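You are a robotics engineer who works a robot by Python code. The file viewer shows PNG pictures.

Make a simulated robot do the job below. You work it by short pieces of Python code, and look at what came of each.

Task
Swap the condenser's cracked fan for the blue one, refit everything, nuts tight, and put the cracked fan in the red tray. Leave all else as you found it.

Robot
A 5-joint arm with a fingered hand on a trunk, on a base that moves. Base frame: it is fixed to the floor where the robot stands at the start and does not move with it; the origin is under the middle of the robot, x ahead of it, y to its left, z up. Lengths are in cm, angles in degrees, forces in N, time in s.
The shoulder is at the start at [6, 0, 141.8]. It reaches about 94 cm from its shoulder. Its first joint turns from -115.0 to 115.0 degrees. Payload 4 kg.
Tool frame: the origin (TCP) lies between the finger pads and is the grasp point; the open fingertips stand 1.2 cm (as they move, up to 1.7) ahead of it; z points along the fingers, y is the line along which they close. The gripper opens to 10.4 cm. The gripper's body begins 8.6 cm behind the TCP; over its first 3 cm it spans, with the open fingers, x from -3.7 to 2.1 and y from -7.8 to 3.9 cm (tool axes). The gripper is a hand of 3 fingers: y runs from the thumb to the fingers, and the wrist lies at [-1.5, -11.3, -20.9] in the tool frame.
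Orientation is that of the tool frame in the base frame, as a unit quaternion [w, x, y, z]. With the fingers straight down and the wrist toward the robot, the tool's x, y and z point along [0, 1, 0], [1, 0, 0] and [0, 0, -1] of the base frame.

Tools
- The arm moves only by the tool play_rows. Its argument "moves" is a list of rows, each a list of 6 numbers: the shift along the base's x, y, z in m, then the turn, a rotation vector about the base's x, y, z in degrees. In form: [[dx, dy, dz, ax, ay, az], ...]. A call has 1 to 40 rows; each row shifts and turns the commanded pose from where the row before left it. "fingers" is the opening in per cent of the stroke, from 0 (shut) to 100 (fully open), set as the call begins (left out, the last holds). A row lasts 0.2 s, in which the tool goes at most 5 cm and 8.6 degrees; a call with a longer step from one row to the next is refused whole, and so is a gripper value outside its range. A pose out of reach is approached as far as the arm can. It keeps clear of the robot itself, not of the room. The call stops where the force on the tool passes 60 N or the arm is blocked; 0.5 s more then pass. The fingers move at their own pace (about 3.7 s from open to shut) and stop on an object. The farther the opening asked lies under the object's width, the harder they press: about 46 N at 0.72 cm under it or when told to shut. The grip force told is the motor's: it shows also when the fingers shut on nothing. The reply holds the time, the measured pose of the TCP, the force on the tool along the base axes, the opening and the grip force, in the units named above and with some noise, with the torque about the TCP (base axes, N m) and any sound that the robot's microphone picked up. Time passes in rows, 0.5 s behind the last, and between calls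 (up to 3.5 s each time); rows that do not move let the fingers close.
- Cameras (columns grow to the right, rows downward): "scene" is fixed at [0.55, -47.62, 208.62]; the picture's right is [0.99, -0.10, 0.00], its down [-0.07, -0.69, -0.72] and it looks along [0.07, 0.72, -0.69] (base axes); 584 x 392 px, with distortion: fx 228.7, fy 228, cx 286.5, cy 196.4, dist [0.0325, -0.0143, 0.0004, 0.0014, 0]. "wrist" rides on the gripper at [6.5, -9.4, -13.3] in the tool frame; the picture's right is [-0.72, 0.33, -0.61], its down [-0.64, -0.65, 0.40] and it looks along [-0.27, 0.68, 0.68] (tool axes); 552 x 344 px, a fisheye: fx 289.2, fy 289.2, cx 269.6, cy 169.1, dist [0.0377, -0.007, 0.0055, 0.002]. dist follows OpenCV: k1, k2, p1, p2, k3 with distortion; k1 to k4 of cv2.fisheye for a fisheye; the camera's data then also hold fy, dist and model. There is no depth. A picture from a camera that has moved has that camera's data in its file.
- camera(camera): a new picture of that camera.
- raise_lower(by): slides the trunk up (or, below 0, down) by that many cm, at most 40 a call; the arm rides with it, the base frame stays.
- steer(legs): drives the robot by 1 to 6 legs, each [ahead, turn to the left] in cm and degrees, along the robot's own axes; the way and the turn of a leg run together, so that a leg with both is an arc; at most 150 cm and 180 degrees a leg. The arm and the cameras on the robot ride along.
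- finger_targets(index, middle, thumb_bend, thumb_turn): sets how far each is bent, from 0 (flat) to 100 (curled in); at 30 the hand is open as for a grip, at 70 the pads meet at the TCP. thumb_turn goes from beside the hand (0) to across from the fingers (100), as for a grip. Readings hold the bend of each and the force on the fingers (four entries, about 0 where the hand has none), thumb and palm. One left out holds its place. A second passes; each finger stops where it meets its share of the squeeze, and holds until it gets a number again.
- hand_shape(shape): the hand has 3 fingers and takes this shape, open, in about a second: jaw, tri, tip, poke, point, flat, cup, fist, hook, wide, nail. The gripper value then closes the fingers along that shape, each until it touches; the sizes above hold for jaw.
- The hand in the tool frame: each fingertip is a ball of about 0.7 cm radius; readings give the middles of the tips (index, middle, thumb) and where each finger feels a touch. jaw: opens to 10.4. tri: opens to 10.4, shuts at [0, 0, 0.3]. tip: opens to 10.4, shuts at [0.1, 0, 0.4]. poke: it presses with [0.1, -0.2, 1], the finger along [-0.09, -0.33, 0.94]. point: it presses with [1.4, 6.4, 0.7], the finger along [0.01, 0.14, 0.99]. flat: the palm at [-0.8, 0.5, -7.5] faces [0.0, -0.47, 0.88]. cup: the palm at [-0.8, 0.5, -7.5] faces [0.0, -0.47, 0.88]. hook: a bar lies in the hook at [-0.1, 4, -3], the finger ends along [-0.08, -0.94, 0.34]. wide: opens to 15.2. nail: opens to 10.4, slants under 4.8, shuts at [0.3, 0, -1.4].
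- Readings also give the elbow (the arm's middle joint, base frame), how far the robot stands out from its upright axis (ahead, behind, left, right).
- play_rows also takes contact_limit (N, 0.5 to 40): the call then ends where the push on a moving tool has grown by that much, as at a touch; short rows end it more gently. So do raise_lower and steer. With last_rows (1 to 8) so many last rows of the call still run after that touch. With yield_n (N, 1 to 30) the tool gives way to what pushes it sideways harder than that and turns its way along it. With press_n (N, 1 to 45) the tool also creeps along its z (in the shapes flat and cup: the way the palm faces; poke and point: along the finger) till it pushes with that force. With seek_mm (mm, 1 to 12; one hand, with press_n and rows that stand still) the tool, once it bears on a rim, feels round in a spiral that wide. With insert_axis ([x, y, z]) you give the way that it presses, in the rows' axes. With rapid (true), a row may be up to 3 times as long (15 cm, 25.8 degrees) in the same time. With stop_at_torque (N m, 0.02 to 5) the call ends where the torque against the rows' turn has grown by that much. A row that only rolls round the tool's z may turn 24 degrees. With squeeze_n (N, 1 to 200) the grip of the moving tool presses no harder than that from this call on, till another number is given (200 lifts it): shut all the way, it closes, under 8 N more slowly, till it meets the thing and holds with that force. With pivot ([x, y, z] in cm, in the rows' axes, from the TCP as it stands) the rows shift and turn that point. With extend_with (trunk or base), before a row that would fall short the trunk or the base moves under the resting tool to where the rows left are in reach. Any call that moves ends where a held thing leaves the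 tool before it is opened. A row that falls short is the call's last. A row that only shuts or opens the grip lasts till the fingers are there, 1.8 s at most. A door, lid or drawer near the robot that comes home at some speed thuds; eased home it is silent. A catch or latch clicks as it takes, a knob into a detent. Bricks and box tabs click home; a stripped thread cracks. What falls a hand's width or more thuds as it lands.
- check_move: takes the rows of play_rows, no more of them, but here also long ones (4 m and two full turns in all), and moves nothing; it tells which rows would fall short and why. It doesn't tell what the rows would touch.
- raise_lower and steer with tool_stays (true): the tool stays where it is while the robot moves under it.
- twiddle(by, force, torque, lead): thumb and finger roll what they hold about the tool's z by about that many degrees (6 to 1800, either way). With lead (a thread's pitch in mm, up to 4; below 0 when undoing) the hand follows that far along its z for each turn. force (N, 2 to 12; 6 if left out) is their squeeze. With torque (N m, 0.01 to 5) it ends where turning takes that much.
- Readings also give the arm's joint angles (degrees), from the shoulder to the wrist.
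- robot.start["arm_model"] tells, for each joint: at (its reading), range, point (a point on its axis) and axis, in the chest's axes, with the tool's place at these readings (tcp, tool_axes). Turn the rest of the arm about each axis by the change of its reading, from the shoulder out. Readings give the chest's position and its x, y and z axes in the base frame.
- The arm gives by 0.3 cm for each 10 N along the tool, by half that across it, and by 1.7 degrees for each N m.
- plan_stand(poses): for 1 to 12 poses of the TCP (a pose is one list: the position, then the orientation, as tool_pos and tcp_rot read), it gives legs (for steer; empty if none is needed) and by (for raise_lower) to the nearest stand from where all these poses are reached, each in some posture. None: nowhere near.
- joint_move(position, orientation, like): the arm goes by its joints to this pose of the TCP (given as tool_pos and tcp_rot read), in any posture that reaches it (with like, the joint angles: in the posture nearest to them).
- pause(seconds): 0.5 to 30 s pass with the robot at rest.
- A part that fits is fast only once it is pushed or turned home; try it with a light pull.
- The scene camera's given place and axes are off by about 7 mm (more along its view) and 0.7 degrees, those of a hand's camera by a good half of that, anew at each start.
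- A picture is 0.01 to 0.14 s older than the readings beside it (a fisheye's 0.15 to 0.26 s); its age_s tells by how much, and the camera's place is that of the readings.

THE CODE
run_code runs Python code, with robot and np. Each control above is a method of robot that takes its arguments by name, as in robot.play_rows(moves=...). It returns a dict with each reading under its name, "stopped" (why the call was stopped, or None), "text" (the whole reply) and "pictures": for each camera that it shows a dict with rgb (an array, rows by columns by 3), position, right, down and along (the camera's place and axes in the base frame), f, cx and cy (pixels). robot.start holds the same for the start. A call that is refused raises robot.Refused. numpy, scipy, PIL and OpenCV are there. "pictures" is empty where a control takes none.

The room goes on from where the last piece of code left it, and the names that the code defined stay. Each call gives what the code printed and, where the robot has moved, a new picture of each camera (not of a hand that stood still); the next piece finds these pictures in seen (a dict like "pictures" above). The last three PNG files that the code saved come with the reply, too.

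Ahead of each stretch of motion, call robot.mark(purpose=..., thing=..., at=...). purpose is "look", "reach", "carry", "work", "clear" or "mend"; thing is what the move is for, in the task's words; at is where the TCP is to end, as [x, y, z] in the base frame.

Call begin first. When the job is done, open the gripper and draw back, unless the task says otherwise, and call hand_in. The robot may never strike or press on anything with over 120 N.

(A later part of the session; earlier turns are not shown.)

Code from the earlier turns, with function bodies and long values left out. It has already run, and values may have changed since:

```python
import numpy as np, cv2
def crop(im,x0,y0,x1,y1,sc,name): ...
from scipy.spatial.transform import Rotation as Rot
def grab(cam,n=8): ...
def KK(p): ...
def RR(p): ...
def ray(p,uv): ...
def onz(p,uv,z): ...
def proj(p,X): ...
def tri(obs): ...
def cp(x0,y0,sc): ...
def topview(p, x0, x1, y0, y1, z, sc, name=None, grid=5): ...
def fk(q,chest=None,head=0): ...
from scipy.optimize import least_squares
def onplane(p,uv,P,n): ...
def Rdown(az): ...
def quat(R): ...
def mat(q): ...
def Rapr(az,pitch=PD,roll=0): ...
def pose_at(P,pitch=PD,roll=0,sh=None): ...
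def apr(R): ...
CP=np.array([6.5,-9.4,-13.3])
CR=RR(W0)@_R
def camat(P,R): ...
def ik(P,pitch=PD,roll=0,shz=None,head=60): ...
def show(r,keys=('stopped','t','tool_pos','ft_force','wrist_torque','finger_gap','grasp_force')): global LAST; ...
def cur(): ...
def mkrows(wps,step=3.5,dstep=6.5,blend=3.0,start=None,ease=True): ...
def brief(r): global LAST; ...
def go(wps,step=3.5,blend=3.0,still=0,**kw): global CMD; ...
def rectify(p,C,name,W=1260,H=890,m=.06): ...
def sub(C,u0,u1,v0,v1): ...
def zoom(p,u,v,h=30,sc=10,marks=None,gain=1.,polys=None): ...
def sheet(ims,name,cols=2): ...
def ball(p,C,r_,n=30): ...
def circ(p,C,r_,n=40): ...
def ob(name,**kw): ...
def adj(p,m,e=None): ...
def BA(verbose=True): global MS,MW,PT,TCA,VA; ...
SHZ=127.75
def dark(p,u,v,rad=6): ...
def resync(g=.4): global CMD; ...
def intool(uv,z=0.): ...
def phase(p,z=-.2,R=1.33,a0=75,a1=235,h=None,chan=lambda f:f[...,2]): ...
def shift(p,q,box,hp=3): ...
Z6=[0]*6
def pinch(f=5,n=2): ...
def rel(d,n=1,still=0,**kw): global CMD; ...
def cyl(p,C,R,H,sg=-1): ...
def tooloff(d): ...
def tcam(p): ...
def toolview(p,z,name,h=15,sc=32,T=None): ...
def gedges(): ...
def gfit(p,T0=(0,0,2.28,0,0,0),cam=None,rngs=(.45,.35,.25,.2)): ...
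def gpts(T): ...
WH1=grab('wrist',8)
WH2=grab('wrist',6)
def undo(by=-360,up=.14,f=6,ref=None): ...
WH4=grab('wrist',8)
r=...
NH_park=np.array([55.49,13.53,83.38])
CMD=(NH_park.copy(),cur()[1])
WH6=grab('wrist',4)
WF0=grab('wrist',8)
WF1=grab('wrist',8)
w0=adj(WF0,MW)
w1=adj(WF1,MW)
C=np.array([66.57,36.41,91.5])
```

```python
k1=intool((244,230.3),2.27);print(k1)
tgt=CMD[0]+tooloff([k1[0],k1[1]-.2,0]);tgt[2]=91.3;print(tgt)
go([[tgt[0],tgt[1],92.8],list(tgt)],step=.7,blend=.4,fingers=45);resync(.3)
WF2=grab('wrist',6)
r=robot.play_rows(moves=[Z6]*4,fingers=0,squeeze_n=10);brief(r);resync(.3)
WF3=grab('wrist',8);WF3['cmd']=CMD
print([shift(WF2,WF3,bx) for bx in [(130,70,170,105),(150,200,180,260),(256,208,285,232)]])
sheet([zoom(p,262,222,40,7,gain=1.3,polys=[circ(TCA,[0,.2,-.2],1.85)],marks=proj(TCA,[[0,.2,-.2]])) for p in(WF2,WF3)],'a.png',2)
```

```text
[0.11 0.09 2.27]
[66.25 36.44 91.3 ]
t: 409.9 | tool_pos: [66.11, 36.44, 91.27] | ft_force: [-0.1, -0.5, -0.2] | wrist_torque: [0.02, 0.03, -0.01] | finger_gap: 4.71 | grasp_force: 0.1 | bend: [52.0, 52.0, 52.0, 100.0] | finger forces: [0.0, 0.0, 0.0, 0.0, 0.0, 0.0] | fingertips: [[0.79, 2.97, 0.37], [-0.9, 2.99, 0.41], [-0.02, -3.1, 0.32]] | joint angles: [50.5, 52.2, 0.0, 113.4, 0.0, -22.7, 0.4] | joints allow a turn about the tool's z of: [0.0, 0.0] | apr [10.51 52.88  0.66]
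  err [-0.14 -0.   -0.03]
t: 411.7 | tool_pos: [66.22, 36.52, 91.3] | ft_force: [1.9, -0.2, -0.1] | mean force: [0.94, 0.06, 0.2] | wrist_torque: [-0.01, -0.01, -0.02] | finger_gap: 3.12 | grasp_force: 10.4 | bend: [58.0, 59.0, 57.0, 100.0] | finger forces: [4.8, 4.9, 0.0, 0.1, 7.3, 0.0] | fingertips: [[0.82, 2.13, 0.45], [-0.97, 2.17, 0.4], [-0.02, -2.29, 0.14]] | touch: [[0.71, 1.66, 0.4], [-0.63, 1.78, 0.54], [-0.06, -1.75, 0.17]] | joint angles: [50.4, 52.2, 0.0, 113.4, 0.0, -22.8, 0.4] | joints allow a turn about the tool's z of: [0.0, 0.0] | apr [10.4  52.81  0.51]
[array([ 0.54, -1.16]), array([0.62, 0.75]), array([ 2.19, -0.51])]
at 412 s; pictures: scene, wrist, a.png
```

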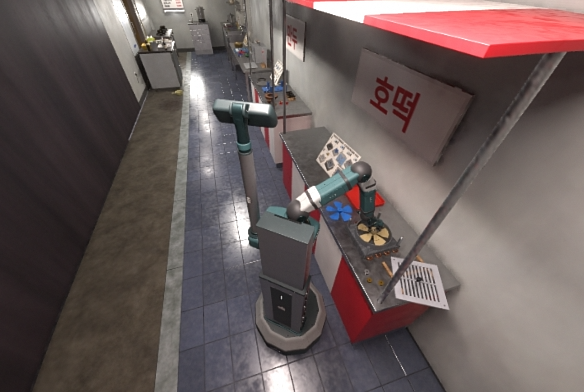

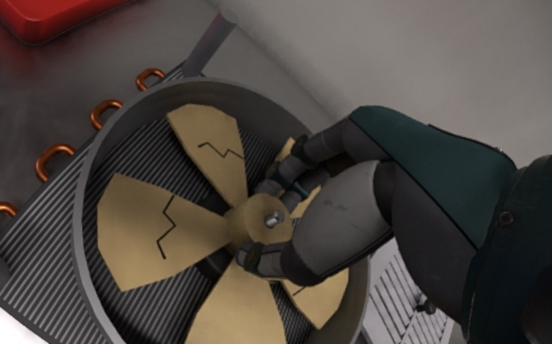

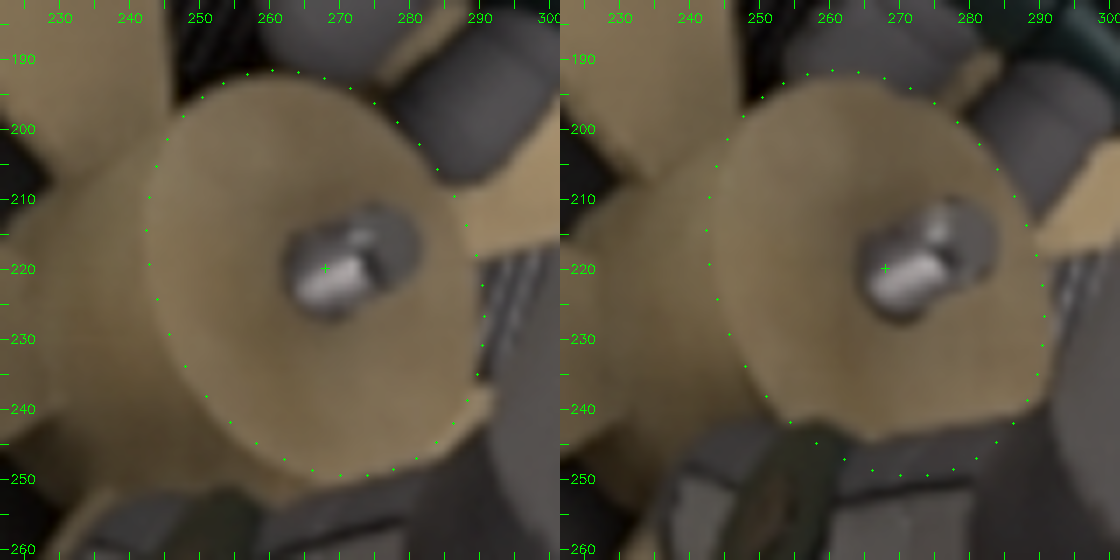

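```python
def resync(g=.4,go_=.5):
    global CMD
    P,R=cur();q=LAST['joint angles'];e=apr(R)
    R=Rapr(.5*(e[0]+60.75-q[0]),.5*(e[1]+q[1]+q[3]+q[5]-90),.3*e[2]+.7*q[6])
    if CMD is None: CMD=(P,R);return
    CMD=(CMD[0]+g*(P-CMD[0]),Rot.from_rotvec(go_*Rot.from_matrix(R@CMD[1].T).as_rotvec()).as_matrix()@CMD[1])
resync(.1,.9);print(CMD[0],apr(CMD[1]),pose_at(CMD[0])[1])
F_seat=CMD[0].copy()
robot.mark(purpose='carry',thing='cracked fan',at=[74,76,85.3])
r=go([list(F_seat+[.05,0,4.8])],step=.45,still=2,contact_limit=6);resync(.3)
WF4=grab('wrist',8)
sheet([zoom(p,255,222,45,6,gain=1.3,polys=[circ(TCA,[0,.2,-.2],1.85)],marks=proj(TCA,[[0,.2,-.2]])) for p in(WF3,WF4)],'a.png',2)
topview(VA['W3'],40,100,45,105,84.6,16,'b.png',5)
t3=cp(0,0,3)
for u3,u4 in[((277,215),(325,55)),((520,149),(592,21)),((688,373),(793,273)),((474,506),(556,392))]: print(tri([(VA['W3'],t3(*u3)),(VA['W4'],t3(*u4))]))
```

```text
[66.21 36.47 91.29] [10.37 52.82  0.41] 10.30101939223968
t: 414.7 | tool_pos: [66.08, 36.34, 96.19] | ft_force: [0.0, -0.6, -1.1] | mean force: [-0.09, -0.19, -0.67] | wrist_torque: [0.02, 0.03, -0.02] | finger_gap: 3.07 | grasp_force: 9.8 | bend: [58.0, 59.0, 57.0, 100.0] | finger forces: [4.4, 4.6, 0.0, 0.0, 8.4, 0.1] | fingertips: [[0.82, 2.13, 0.45], [-0.97, 2.17, 0.4], [-0.03, -2.31, 0.28]] | touch: [[0.73, 1.74, 0.46], [-0.66, 1.71, 0.41], [-0.01, -1.83, 0.22]] | joint angles: [50.5, 44.4, 0.0, 116.4, 0.0, -17.7, 0.0] | joints allow a turn about the tool's z of: [0.0, 0.0] | apr [10.05 53.08 -0.12]
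  err [-0.18 -0.13  0.1 ]
(array([61.25, 85.8 , 85.62]), [array([0.1, 0. ]), array([-0.,  0.])])
(array([83.83, 90.41, 85.11]), [array([-0.7, -0.4]), array([0.8, 0.5])])
(array([88.86, 66.35, 84.56]), [array([0.3, 0.3]), array([-0.3, -0.3])])
(array([66.52, 61.97, 84.21]), [array([-0.3, -0.2]), array([0.4, 0.3])])
at 415 s; pictures: scene, wrist, a.png, b.png
```

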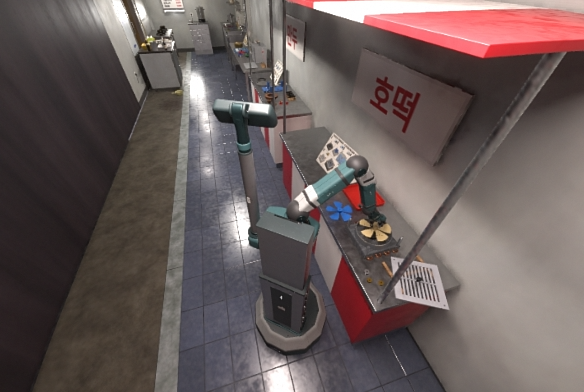

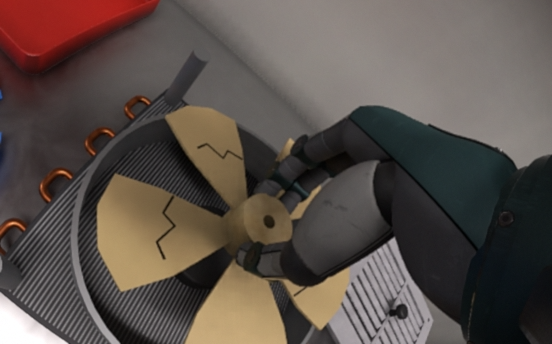

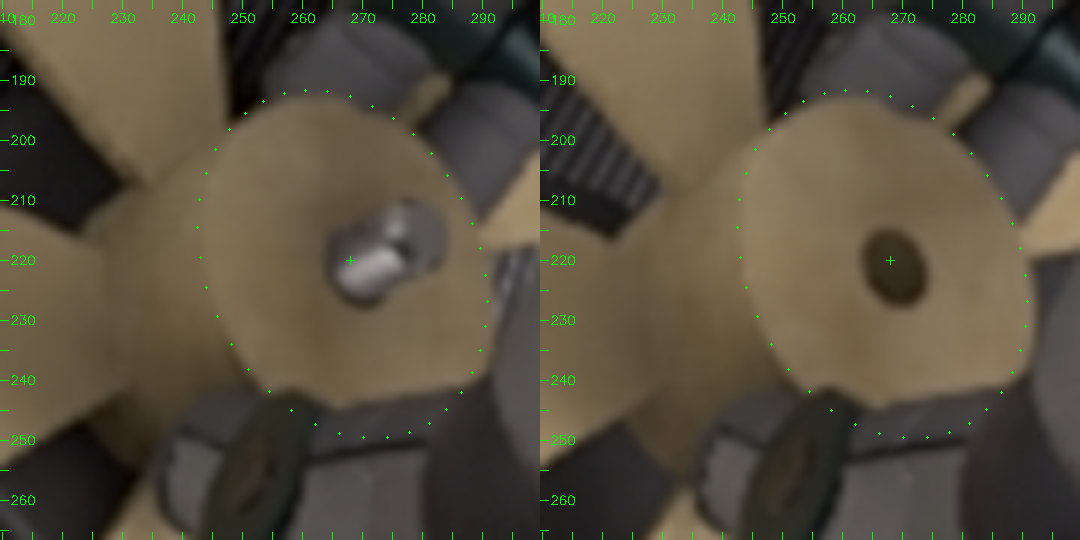

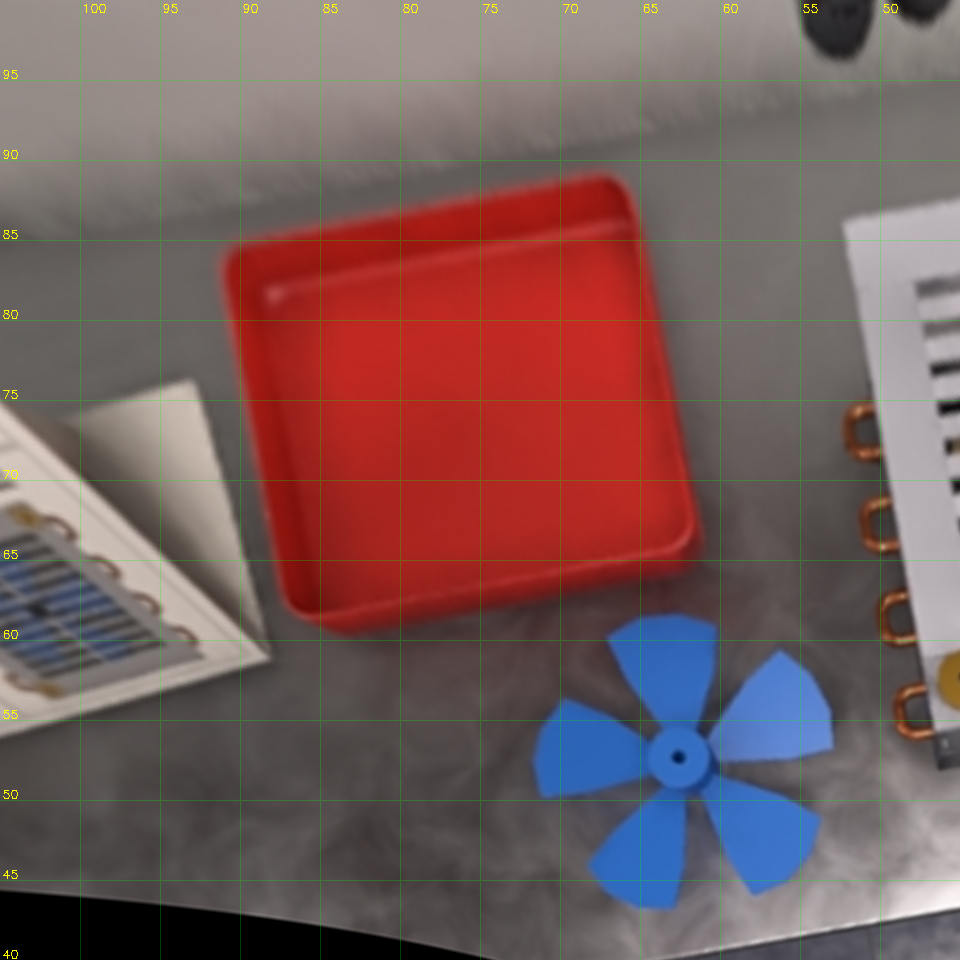

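```python
print(ik((74.8,75.8,94)),ik((74.8,75.8,84.8),shz=119.75))
go([[66.3,36.5,100.3],[73,68,100.3],[74.8,75.8,95]],step=4,blend=3);resync(.4)
WF5=grab('wrist',6)
topview(adj(WF5,MW),55,95,55,95,84.8,22,'b.png',5)
```

```text
[21.36 83.36  0.   34.11  0.   25.53  0.  ] [21.36 85.44  0.   31.97  0.   25.59  0.  ]
t: 417.9 | tool_pos: [74.73, 75.76, 95.05] | ft_force: [0.1, 0.0, -0.1] | wrist_torque: [0.01, -0.02, 0.0] | finger_gap: 3.06 | grasp_force: 10.3 | bend: [59.0, 59.0, 57.0, 100.0] | finger forces: [4.2, 3.8, 0.0, 0.0, 8.5, 0.0] | fingertips: [[0.94, 2.11, 0.45], [-0.89, 2.05, 0.44], [0.03, -2.44, 0.23]] | touch: [[0.63, 1.57, 0.39], [-0.81, 1.71, 0.39], [-0.08, -1.78, 0.22]] | joint angles: [22.0, 81.3, 0.0, 36.5, 0.0, 25.3, -0.2] | joints allow a turn about the tool's z of: [0.0, 0.0] | apr [38.76 53.1  -0.08]
  err [-0.07 -0.04  0.05]
at 418 s; pictures: scene, wrist, b.png
```

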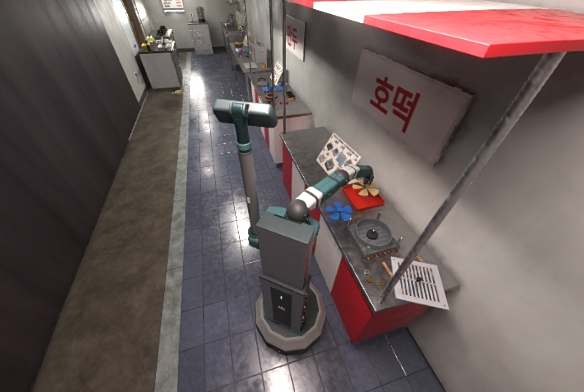

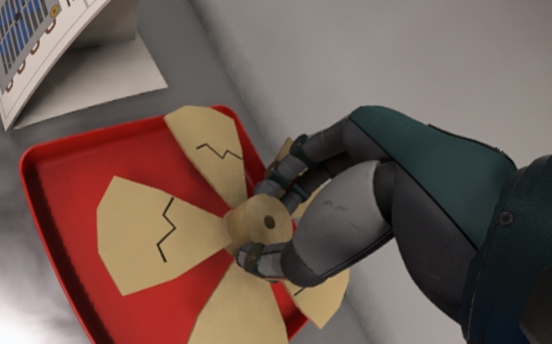

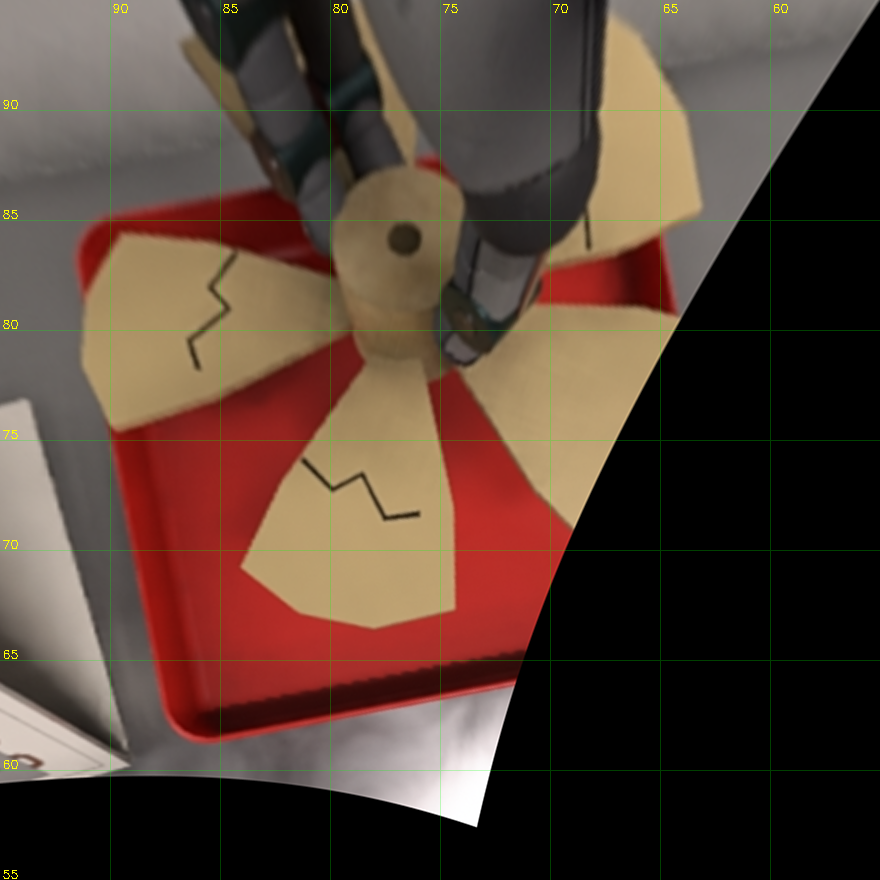

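```python
r=robot.raise_lower(by=-8.5);brief(r);CMD=(CMD[0]+[0,0,-8.5],CMD[1]);SHZ-=8.5;resync(.5)
r=rel([0,0,-2.0],6,0,contact_limit=2.5)
```

```text
t: 419.4 | tool_pos: [74.68, 75.74, 86.48] | ft_force: [0.7, 0.2, -0.9] | wrist_torque: [-0.01, 0.02, 0.0] | finger_gap: 3.06 | grasp_force: 10.2 | bend: [59.0, 59.0, 57.0, 100.0] | finger forces: [4.2, 3.7, 0.1, 0.1, 8.3, 0.1] | fingertips: [[0.94, 2.11, 0.45], [-0.89, 2.05, 0.44], [0.03, -2.44, 0.23]] | touch: [[0.75, 1.62, 0.45], [-0.74, 1.71, 0.47], [-0.13, -1.77, 0.24]] | joint angles: [22.0, 81.5, 0.0, 36.4, 0.0, 25.2, -0.2] | apr [38.76 53.1  -0.08]
t: 421.1 | tool_pos: [74.68, 75.88, 85.1] | ft_force: [1.8, 0.0, 0.2] | wrist_torque: [0.01, 0.04, -0.01] | finger_gap: 3.01 | grasp_force: 10.0 | bend: [59.0, 59.0, 58.0, 100.0] | finger forces: [4.2, 3.9, 0.0, 0.1, 8.3, 0.1] | fingertips: [[0.94, 2.11, 0.45], [-0.89, 2.05, 0.44], [0.07, -2.49, 0.29]] | touch: [[0.62, 1.62, 0.42], [-0.76, 1.74, 0.37], [-0.14, -1.84, 0.3]] | joint angles: [22.0, 83.7, 0.0, 34.2, 0.0, 25.1, -0.1] | joints allow a turn about the tool's z of: [0.0, 0.0] | stopped in row 6: the force on the tool changed by as much as was asked; the commanded pose now lies on the row's line, as far along as the tool got | apr [38.76 53.1  -0.08]
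at 421 s; pictures: scene, wrist
```

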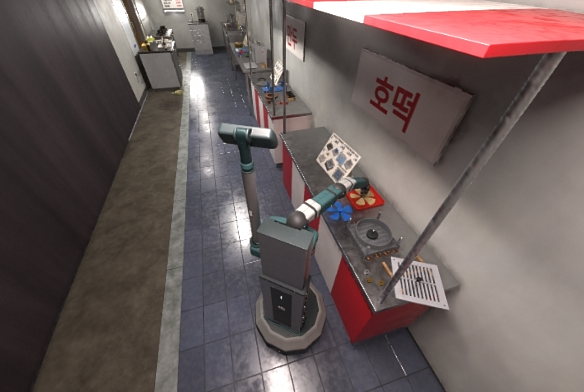

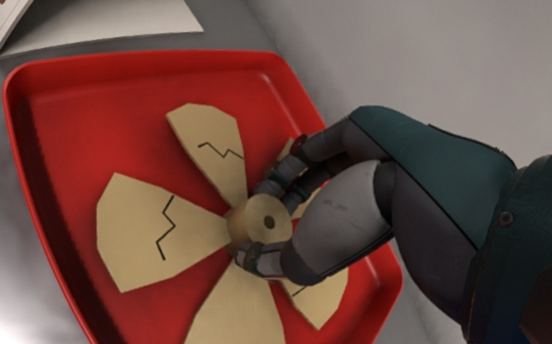

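```python
robot.mark(purpose='clear',thing='cracked fan',at=[74.7,75.8,90])
brief(robot.play_rows(moves=[Z6],fingers=54));resync()
robot.mark(purpose='reach',thing='blue fan',at=[52.6,62.4,84.8])
go([[74.7,75.8,91.5],[52.6,62.4,91.5],[52.6,62.4,87.3]],step=4,blend=3.5);resync(.5,.8)
WN0=grab('wrist',8);w=adj(WN0,MW)
h=dark(WN0,*proj(w,[52.7,62.5,85])[0],8);print(h,onz(w,h,84.98),intool(h,CMD[0][2]-84.98))
sheet([zoom(w,245,230,40,9,gain=1.2,polys=[circ(w,onz(w,h,84.98),1.85)],marks=[h])],'a.png',1)
```

```text
t: 422.4 | tool_pos: [74.8, 75.77, 85.14] | ft_force: [0.0, -0.3, -0.1] | mean force: [-0.1, -0.11, 0.43] | wrist_torque: [0.02, 0.01, 0.0] | finger_gap: 5.57 | grasp_force: 0.1 | bend: [48.0, 48.0, 49.0, 100.0] | finger forces: [0.1, 0.0, 0.1, 0.0, 0.0, 0.0] | fingertips: [[0.93, 3.48, 0.38], [-0.9, 3.52, 0.36], [-0.03, -3.67, 0.28]] | joint angles: [22.1, 83.4, 0.0, 34.7, 0.0, 24.8, -0.2] | joints allow a turn about the tool's z of: [0.0, 0.0] | apr [38.76 53.1  -0.08]
t: 424.7 | tool_pos: [52.58, 62.38, 87.43] | ft_force: [0.0, -0.3, 0.2] | wrist_torque: [-0.03, -0.03, 0.01] | finger_gap: 5.58 | grasp_force: 0.1 | bend: [48.0, 49.0, 49.0, 100.0] | finger forces: [0.1, 0.1, 0.0, 0.0, 0.0, 0.0] | fingertips: [[0.93, 3.48, 0.38], [-0.89, 3.52, 0.4], [-0.03, -3.67, 0.28]] | joint angles: [18.3, 45.2, 0.0, 115.8, 0.0, -17.7, 0.2] | joints allow a turn about the tool's z of: [0.0, 0.0] | apr [42.23 53.25  0.02]
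  err [-0.02 -0.02  0.13]
(np.float64(241.20463110595736), np.float64(227.29044064357154)) [52.43 62.78 84.98] [0.34 0.21 2.39]
at 425 s; pictures: scene, wrist, a.png
```

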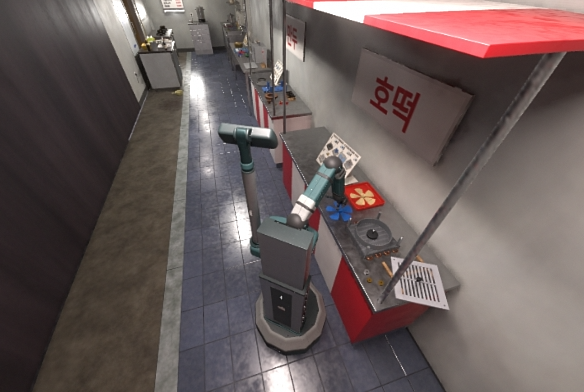

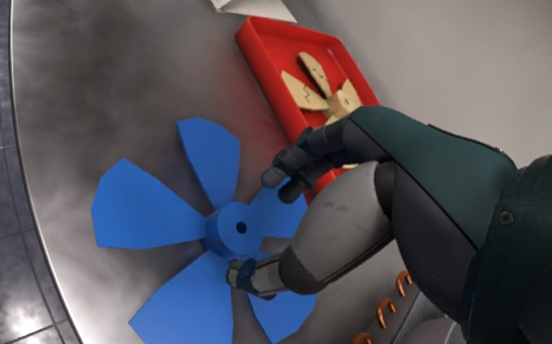

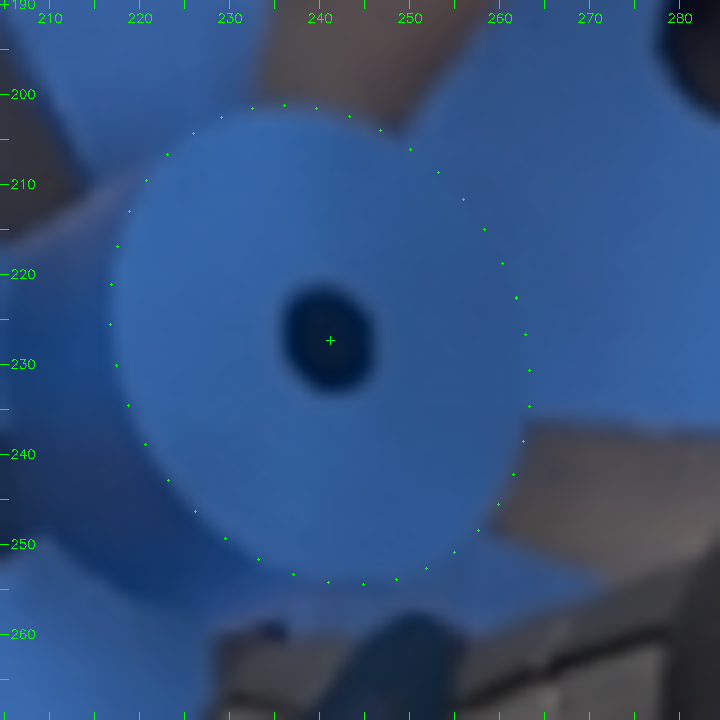

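```python
hF=dark(WF4,268.7,221.2,9);kF=intool(hF,-.2);print(hF,kF)
k1=intool(h,2.4)
tgt=CMD[0]+tooloff([k1[0]-kF[0],k1[1]-kF[1],0]);tgt[2]=84.78;print(tgt)
go([[tgt[0],tgt[1],86.3],list(tgt)],step=.7,blend=.4,fingers=45);resync(.3)
WN1=grab('wrist',6);h=dark(WN1,268,221,9);print(h,intool(h,-.2))
r=robot.play_rows(moves=[Z6]*4,fingers=0,squeeze_n=10);brief(r);resync(.3)
WN2=grab('wrist',6);h=dark(WN2,268,221,9);print(h,intool(h,-.2))
sheet([zoom(p,262,222,40,7,gain=1.3,polys=[circ(TCA,kF,1.85)],marks=[hF]) for p in(WN1,WN2)],'a.png',2)
```

```text
(np.float64(268.5951648579526), np.float64(221.16826225202183)) [-0.07  0.15 -0.2 ]
[52.37 62.73 84.78]
t: 426.0 | tool_pos: [52.34, 62.66, 84.74] | ft_force: [-0.2, -0.4, -0.6] | wrist_torque: [0.03, -0.03, 0.0] | finger_gap: 4.67 | grasp_force: 0.1 | bend: [52.0, 52.0, 52.0, 100.0] | finger forces: [0.0, 0.0, 0.1, 0.1, 0.1, 0.0] | fingertips: [[0.86, 2.97, 0.32], [-0.78, 3.01, 0.36], [-0.04, -3.06, 0.29]] | joint angles: [17.9, 49.3, 0.0, 114.3, 0.0, -20.4, -0.1] | joints allow a turn about the tool's z of: [0.0, 0.0] | apr [42.78 53.06 -0.25]
  err [-0.03 -0.07 -0.04]
(np.float64(268.4484819121447), np.float64(222.4155159883721)) [-0.1   0.07 -0.2 ]
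t: 428.1 | tool_pos: [52.35, 62.66, 84.76] | ft_force: [0.4, 0.3, 0.0] | mean force: [0.15, -0.08, 0.05] | wrist_torque: [0.03, -0.04, -0.02] | finger_gap: 2.88 | grasp_force: 8.3 | bend: [59.0, 59.0, 57.0, 100.0] | finger forces: [3.3, 4.5, 0.1, 0.1, 7.2, 0.0] | fingertips: [[0.88, 2.04, 0.47], [-0.84, 2.09, 0.43], [0.04, -2.4, 0.36]] | touch: [[0.69, 1.63, 0.37], [-0.69, 1.57, 0.41], [-0.07, -1.79, 0.3]] | joint angles: [17.9, 49.2, 0.0, 114.3, 0.0, -20.5, -0.1] | joints allow a turn about the tool's z of: [0.0, 0.0] | apr [42.54 53.01 -0.42]
(np.float64(269.0785892443006), np.float64(223.7948190609548)) [-0.17  0.02 -0.2 ]
at 428 s; pictures: scene, wrist, a.png
```

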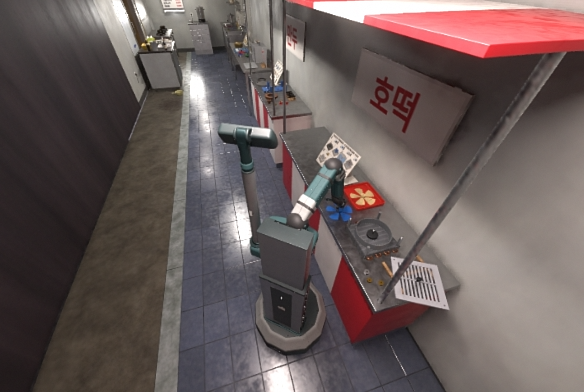

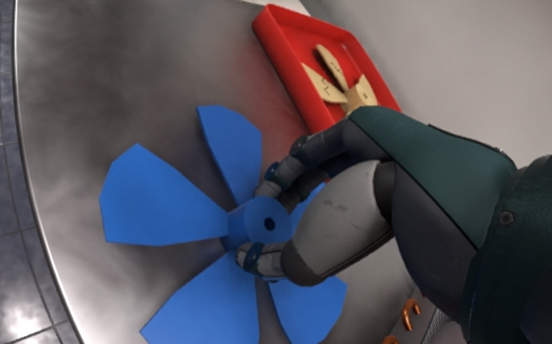

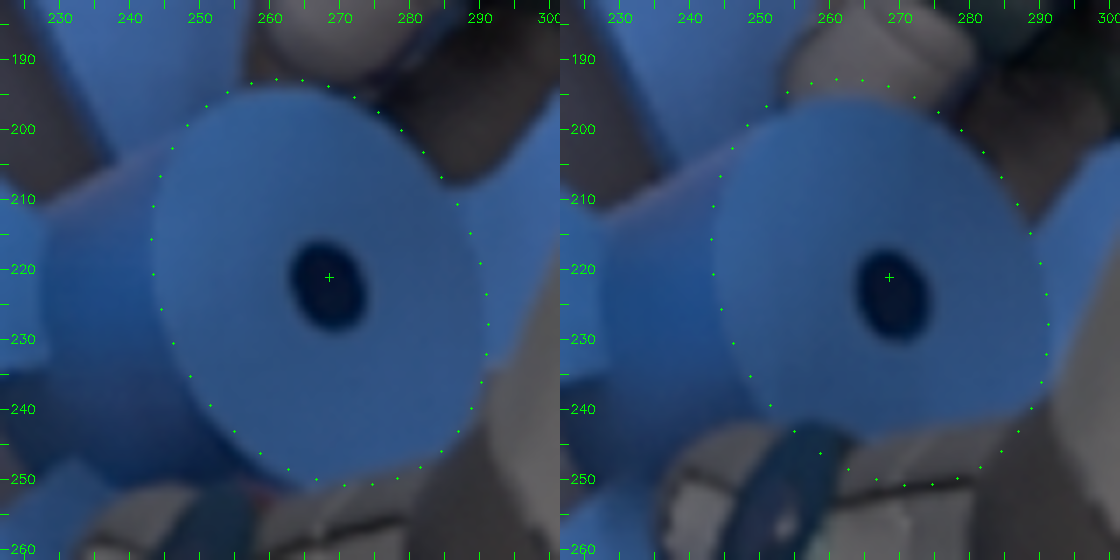

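```python
robot.mark(purpose='carry',thing='blue fan',at=[66.3,36.5,91.3])
p0=CMD[0].copy()
go([[p0[0],p0[1],100],[66.3,36.5,100],[66.3,36.5,96.15]],step=3.5,blend=3.,still=1);resync(.5,.8)
WN3=grab('wrist',8);h=dark(WN3,268,223,9);print(h,intool(h,-.2))
sheet([zoom(p,245,230,45,6,gain=1.3,polys=[circ(TCA,kF,1.85)],marks=[hF]) for p in(WF4,WN3)],'a.png',2)
print([shift(WN2,WN3,bx) for bx in[(120,135,150,160),(92,225,125,252),(188,97,225,125),(325,272,355,300)]])
```

```text
t: 431.5 | tool_pos: [66.24, 36.74, 96.06] | ft_force: [-0.5, 0.1, -1.0] | wrist_torque: [-0.03, 0.04, 0.0] | finger_gap: 2.99 | grasp_force: 9.9 | bend: [60.0, 60.0, 57.0, 100.0] | finger forces: [3.9, 5.4, 0.0, 0.0, 9.1, 0.0] | fingertips: [[0.79, 2.02, 0.4], [-0.94, 2.11, 0.3], [0.04, -2.4, 0.36]] | touch: [[0.61, 1.61, 0.45], [-0.78, 1.51, 0.44], [-0.1, -1.9, 0.31]] | joint angles: [50.3, 31.9, 0.0, 118.9, 0.0, -7.7, 0.3] | joints allow a turn about the tool's z of: [0.0, 0.0] | apr [10.38 53.14  0.3 ]
  err [-0.06  0.24 -0.09]
(np.float64(269.6039117640551), np.float64(224.63059495099233)) [-0.23 -0.   -0.2 ]
[array([ 0.84, -0.03]), array([0.41, 1.58]), array([ 5.1 , 17.53]), array([-13.79,   7.68])]
at 432 s; pictures: scene, wrist, a.png
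```

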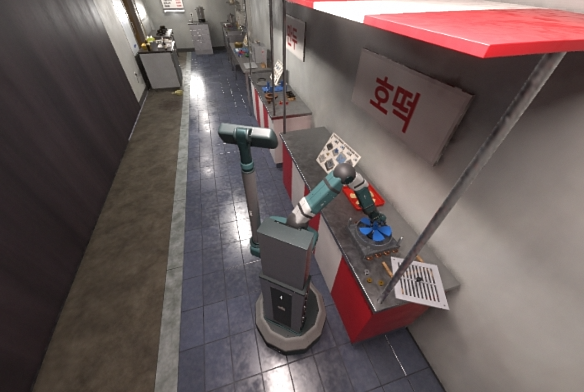

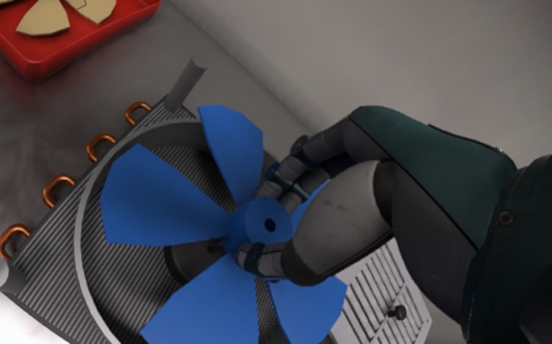

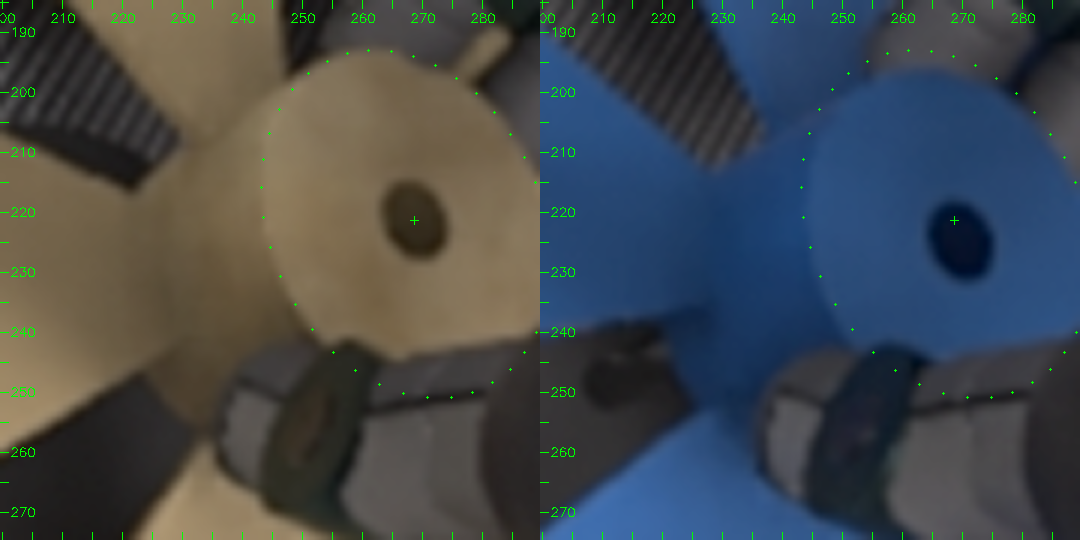

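```python
def blue(p): f=p['rgb'].astype(float);return (f[...,2]-f[...,0])
sheet([zoom(WN3,215,248,20,12,gain=2.2)]+[zoom(p,u,v,20,12,gain=1.2) for u,v in[(135,146),(105,238),(200,108),(343,286)] for p in(WN1,WN3)],'a.png',3)
print(intool((211.3,248),7.5))
def relpose(p,zp,q,feats):
    """tool-frame motion of fixed features from picture p (TCP height zp) to q; feats: (u,v,half,z)"""
    X=[];U=[]
    for u,v,hf,z in feats:
        d=shift(p,q,(max(u-hf,0),max(v-hf,0),u+hf,v+hf));X.append(intool((u,v),zp-z));U.append(np.array([u,v])+d)
    X=np.array(X);U=np.array(U)
    f=lambda T:np.r_[(proj(TCA,Rot.from_rotvec(T[3:],degrees=True).apply(X)+T[:3])-U).ravel(),T[3:]*.3]
    so=least_squares(f,np.zeros(6),loss='soft_l1',f_scale=.3);return so.x,so.fun[:-3].reshape(-1,2).round(1).tolist()
FE=[(135,105,12,84.1),(97,140,12,84.1),(52,182,14,84.1),(14,232,12,84.1),(195,62,12,93.5),(400,312,12,86),(32,60,16,83.5),(80,260,10,92.3),(405,270,12,84.1),(20,305,14,86)]
Tr,e=relpose(WF4,96.15,WN3,FE);print(Tr,e)
```

```text
[-0.15  0.03  7.5 ]
[-0.25 -0.01  0.61 -0.04 -0.45 -0.07] [[-0.1, 0.1], [-0.2, -0.2], [-0.1, -0.2], [0.0, -0.4], [-0.2, -0.0], [0.5, -0.2], [0.1, 0.1], [0.3, 1.1], [-0.1, 1.2], [0.0, -0.1]]
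at 432 s; pictures: a.png
```

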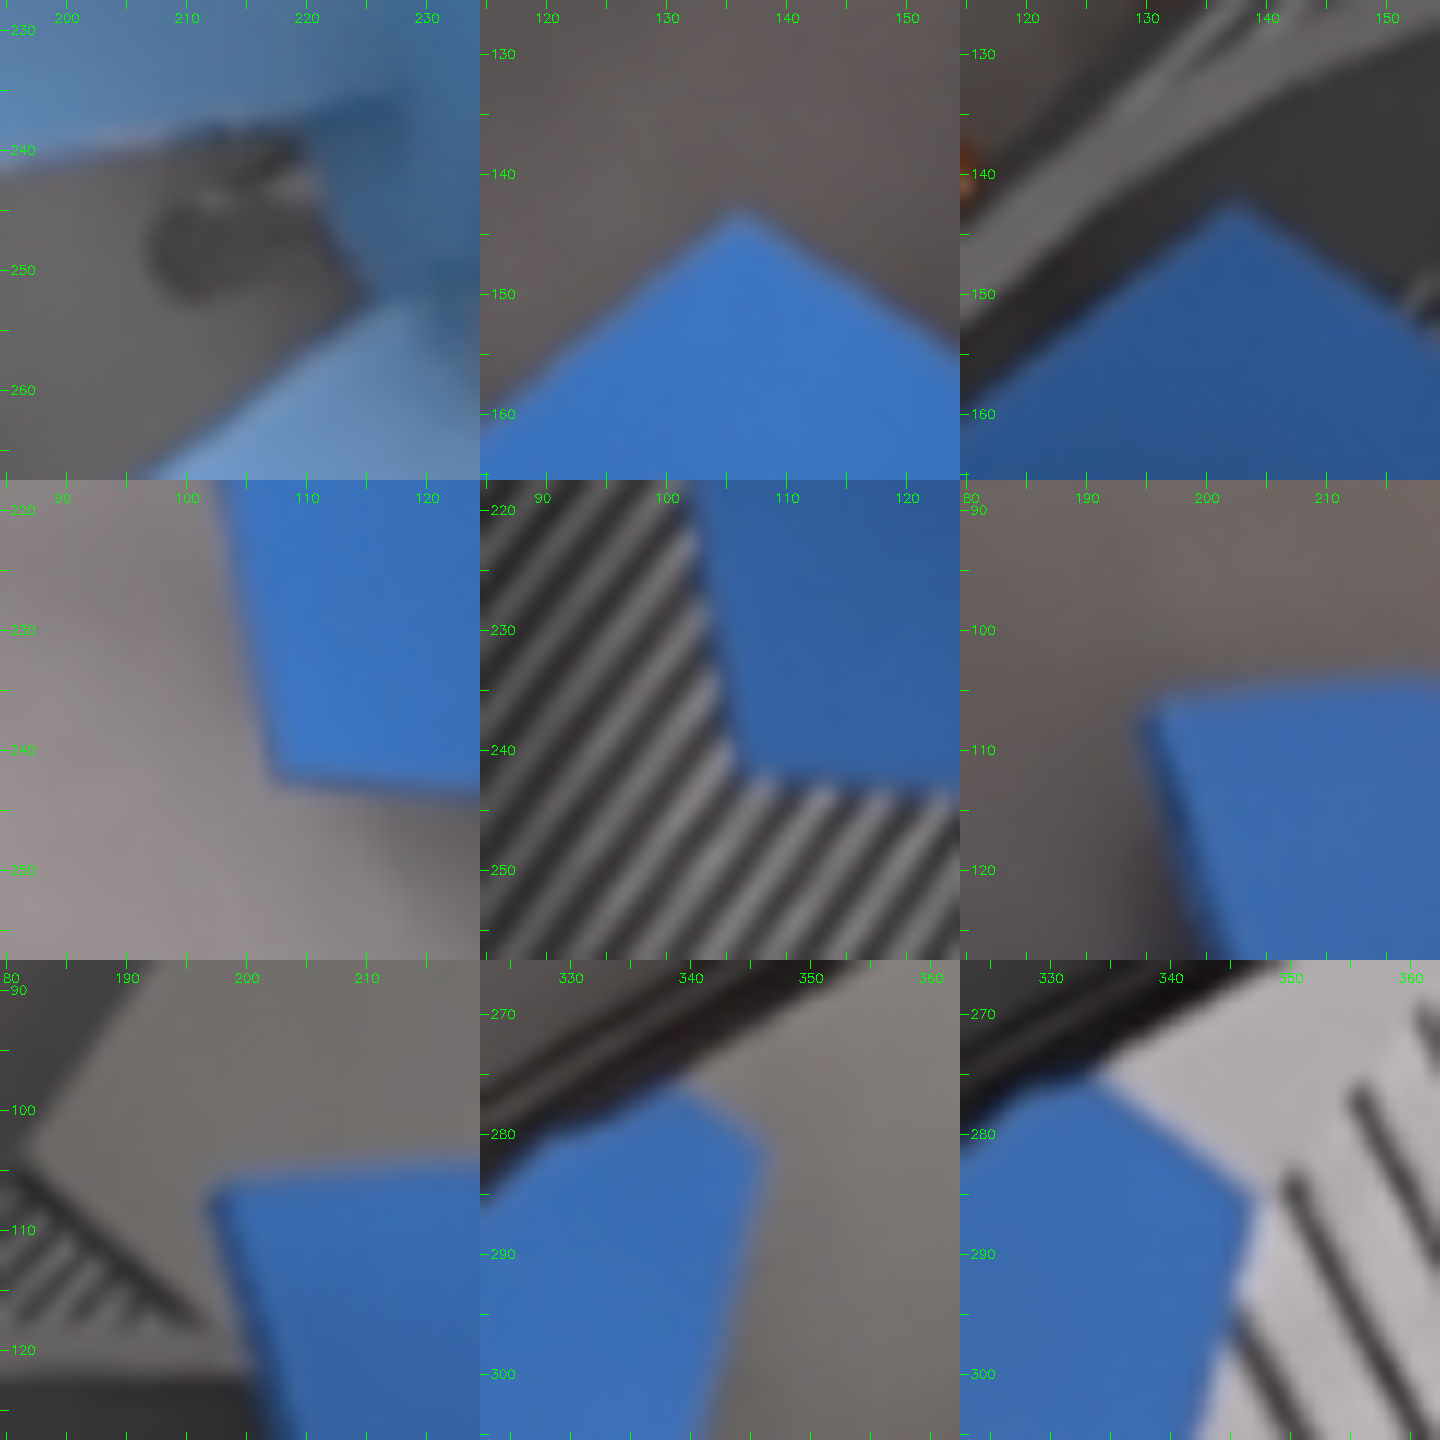

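```python
def warpto(p,q,z):
    """picture p as seen from q's camera, for things at height z"""
    vv,uu=np.mgrid[:344,:552];n=cv2.fisheye.undistortPoints(np.stack([uu,vv],-1).reshape(-1,1,2).astype(float),KK(q),np.array(q['dist'],float))[:,0]
    d=np.c_[n,np.ones(len(n))]@RR(q);X=q['position']+d*((z-q['position'][2])/np.minimum(d[:,2],-1e-3))[:,None]
    uv=proj(p,X).reshape(344,552,2).astype(np.float32);o=dict(q);o['rgb']=cv2.remap(p['rgb'],uv[...,0],uv[...,1],cv2.INTER_CUBIC);return o
REF=adj(WH1,MW)
FE=[(137,102,11,84.1),(99,137,11,84.1),(53,182,13,84.1),(14,230,11,84.1),(200,57,10,93.8),(183,95,9,86.1),(402,312,11,86.3),(35,58,14,83.5),(25,308,12,86),(420,300,11,84.1),(82,195,8,92)]
def locate(q,ref=None,fe=None):
    ref=ref or REF;q=adj(q,MW);X=[];U=[];cache={}
    for u,v,hf,z in fe or FE:
        x=onz(ref,(u,v),z);uq=proj(q,x)[0];ui,vi=np.round(uq).astype(int)
        if ui<hf or vi<hf or vi>343-hf: continue
        if z not in cache: cache[z]=warpto(ref,q,z)
        X.append(x);U.append(uq+shift(cache[z],q,(ui-hf,vi-hf,ui+hf,vi+hf)))
    X=np.array(X);U=np.array(U);C=np.array([66.5,36.4,93])
    f=lambda T:np.r_[(proj(q,Rot.from_rotvec(T[3:],degrees=True).apply(X-C)+C+T[:3])-U).ravel(),T[3:]*1.]
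    so=least_squares(f,np.zeros(6),loss='cauchy',f_scale=.5);return so.x,np.abs(so.fun[:-3].reshape(-1,2)).max(1).round(1).tolist()
for n in['WH0','WH1','WH2','WH3','WH4','WF0','WF1','WF2','WF3','WF4','WN3']:
    p=globals()[n];Rt=RR(p).T@CR;print(n,p['position']-Rt@CP,apr(Rt),*locate(p))
```

```text
WH0 [ 66.58  36.49 101.03] [10.18 52.95 -0.03] [ 0.07 -0.03  0.09 -0.29  0.6   0.11] [0.0, 1.0, 0.1, 0.3, 0.6, 0.3, 0.4, 1.4, 2.6, 12.2, 5.7]
WH1 [66.52 36.41 95.24] [10.1  52.86 -0.16] [-0. -0.  0.  0. -0.  0.] [0.0, 0.0, 0.0, 0.0, 0.0, 0.0, 0.0, 0.0, 0.0, 0.0, 0.0]
WH2 [66.4  36.44 92.65] [10.25 52.99  0.11] [-0.12  0.04 -0.23  0.36 -0.26 -0.15] [0.2, 0.5, 0.1, 0.1, 0.3, 0.1, 0.3, 0.7, 9.7, 9.1, 3.6]
WH3 [66.4  36.46 92.71] [10.26 52.97  0.12] [-0.13  0.04 -0.05  0.39 -0.26 -0.11] [0.3, 0.6, 0.2, 0.2, 0.4, 0.1, 0.3, 0.7, 0.4, 9.3, 3.8]
WH4 [66.55 36.44 95.08] [10.   52.9  -0.12] [-0.03  0.    0.16  0.04 -0.07 -0.16] [0.1, 0.2, 0.0, 0.1, 0.1, 0.0, 0.1, 0.1, 8.2, 2.5, 0.1]
WF0 [66.47 36.42 99.34] [10.01 52.71  0.26] [ 0.06  0.03  0.09 -0.22  0.41  0.01] [0.0, 0.5, 0.1, 0.3, 0.4, 0.3, 0.3, 0.8, 3.0, 12.8, 3.9]
WF1 [66.53 36.32 93.82] [10.07 52.67  0.29] [-0.   -0.07 -0.02  0.26 -0.41 -0.08] [0.2, 0.4, 0.2, 0.1, 0.2, 0.2, 0.6, 0.1, 15.8, 1.8]
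WF2 [66.33 36.43 91.14] [10.23 52.79  0.44] [-0.11 -0.03 -0.37  0.41 -0.43 -0.12] [0.3, 0.2, 0.2, 0.8, 0.3, 0.1, 1.5, 10.9, 15.1, 6.2]
WF3 [66.4  36.44 91.16] [10.23 52.69  0.45] [-0.09 -0.08 -0.2   0.55 -0.71 -0.06] [0.2, 0.7, 1.0, 0.5, 0.2, 0.1, 1.8, 0.1, 14.4, 4.7]
WF4 [66.25 36.46 96.02] [10.11 52.88 -0.02] [ 0.03  0.05 -0.02 -0.08  0.17 -0.08] [0.0, 0.2, 0.2, 0.2, 0.1, 0.5, 0.3, 0.1, 7.9, 8.6, 1.0]
WN3 [66.25 36.63 96.13] [10.37 53.1   0.31] [ 0.   -0.11 -0.56 -0.11  0.08  0.06] [0.1, 0.6, 0.1, 0.1, 0.4, 0.2, 0.3, 0.3, 7.3, 11.1, 4.0]
at 432 s; pictures: none, as the robot has not moved
```

```python
FE=FE[:8]
brief(robot.pause(seconds=.5));resync(.4,.5)
WN4=grab('wrist',8);h=dark(WN4,268,223,9);print(h,intool(h,-.2));print(locate(WN4));print(CMD[0],apr(CMD[1]))
sheet([zoom(WN4,215,248,20,12,gain=2.2)]+[zoom(WN4,u,v,20,12,gain=1.2) for u,v in[(135,146),(105,238),(200,108),(343,286),(145,325)]],'a.png',3)
```

```text
t: 432.0 | tool_pos: [66.22, 36.69, 96.1] | ft_force: [-0.4, 0.4, -1.3] | mean force: [0.32, 0.05, -0.43] | wrist_torque: [0.0, 0.01, -0.01] | finger_gap: 2.99 | grasp_force: 9.9 | bend: [60.0, 60.0, 57.0, 100.0] | finger forces: [3.9, 5.3, 0.1, 0.0, 9.1, 0.1] | fingertips: [[0.79, 2.02, 0.4], [-0.94, 2.11, 0.3], [0.04, -2.4, 0.36]] | touch: [[0.61, 1.59, 0.43], [-0.82, 1.58, 0.36], [-0.1, -1.9, 0.26]] | joint angles: [50.3, 31.8, 0.0, 119.0, 0.0, -7.7, 0.3] | apr [10.38 53.14  0.3 ]
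(np.float64(269.5834429824562), np.float64(224.62941337719298)) [-0.23 -0.   -0.2 ]
(array([-0.03, -0.01,  0.08, -0.  ,  0.05, -0.03]), [0.1, 0.1, 0.0, 0.0, 0.2, 0.1, 0.1, 0.2])
[66.25 36.65 96.1 ] [10.41 53.11  0.27]
at 432 s; pictures: scene, wrist, a.png
```

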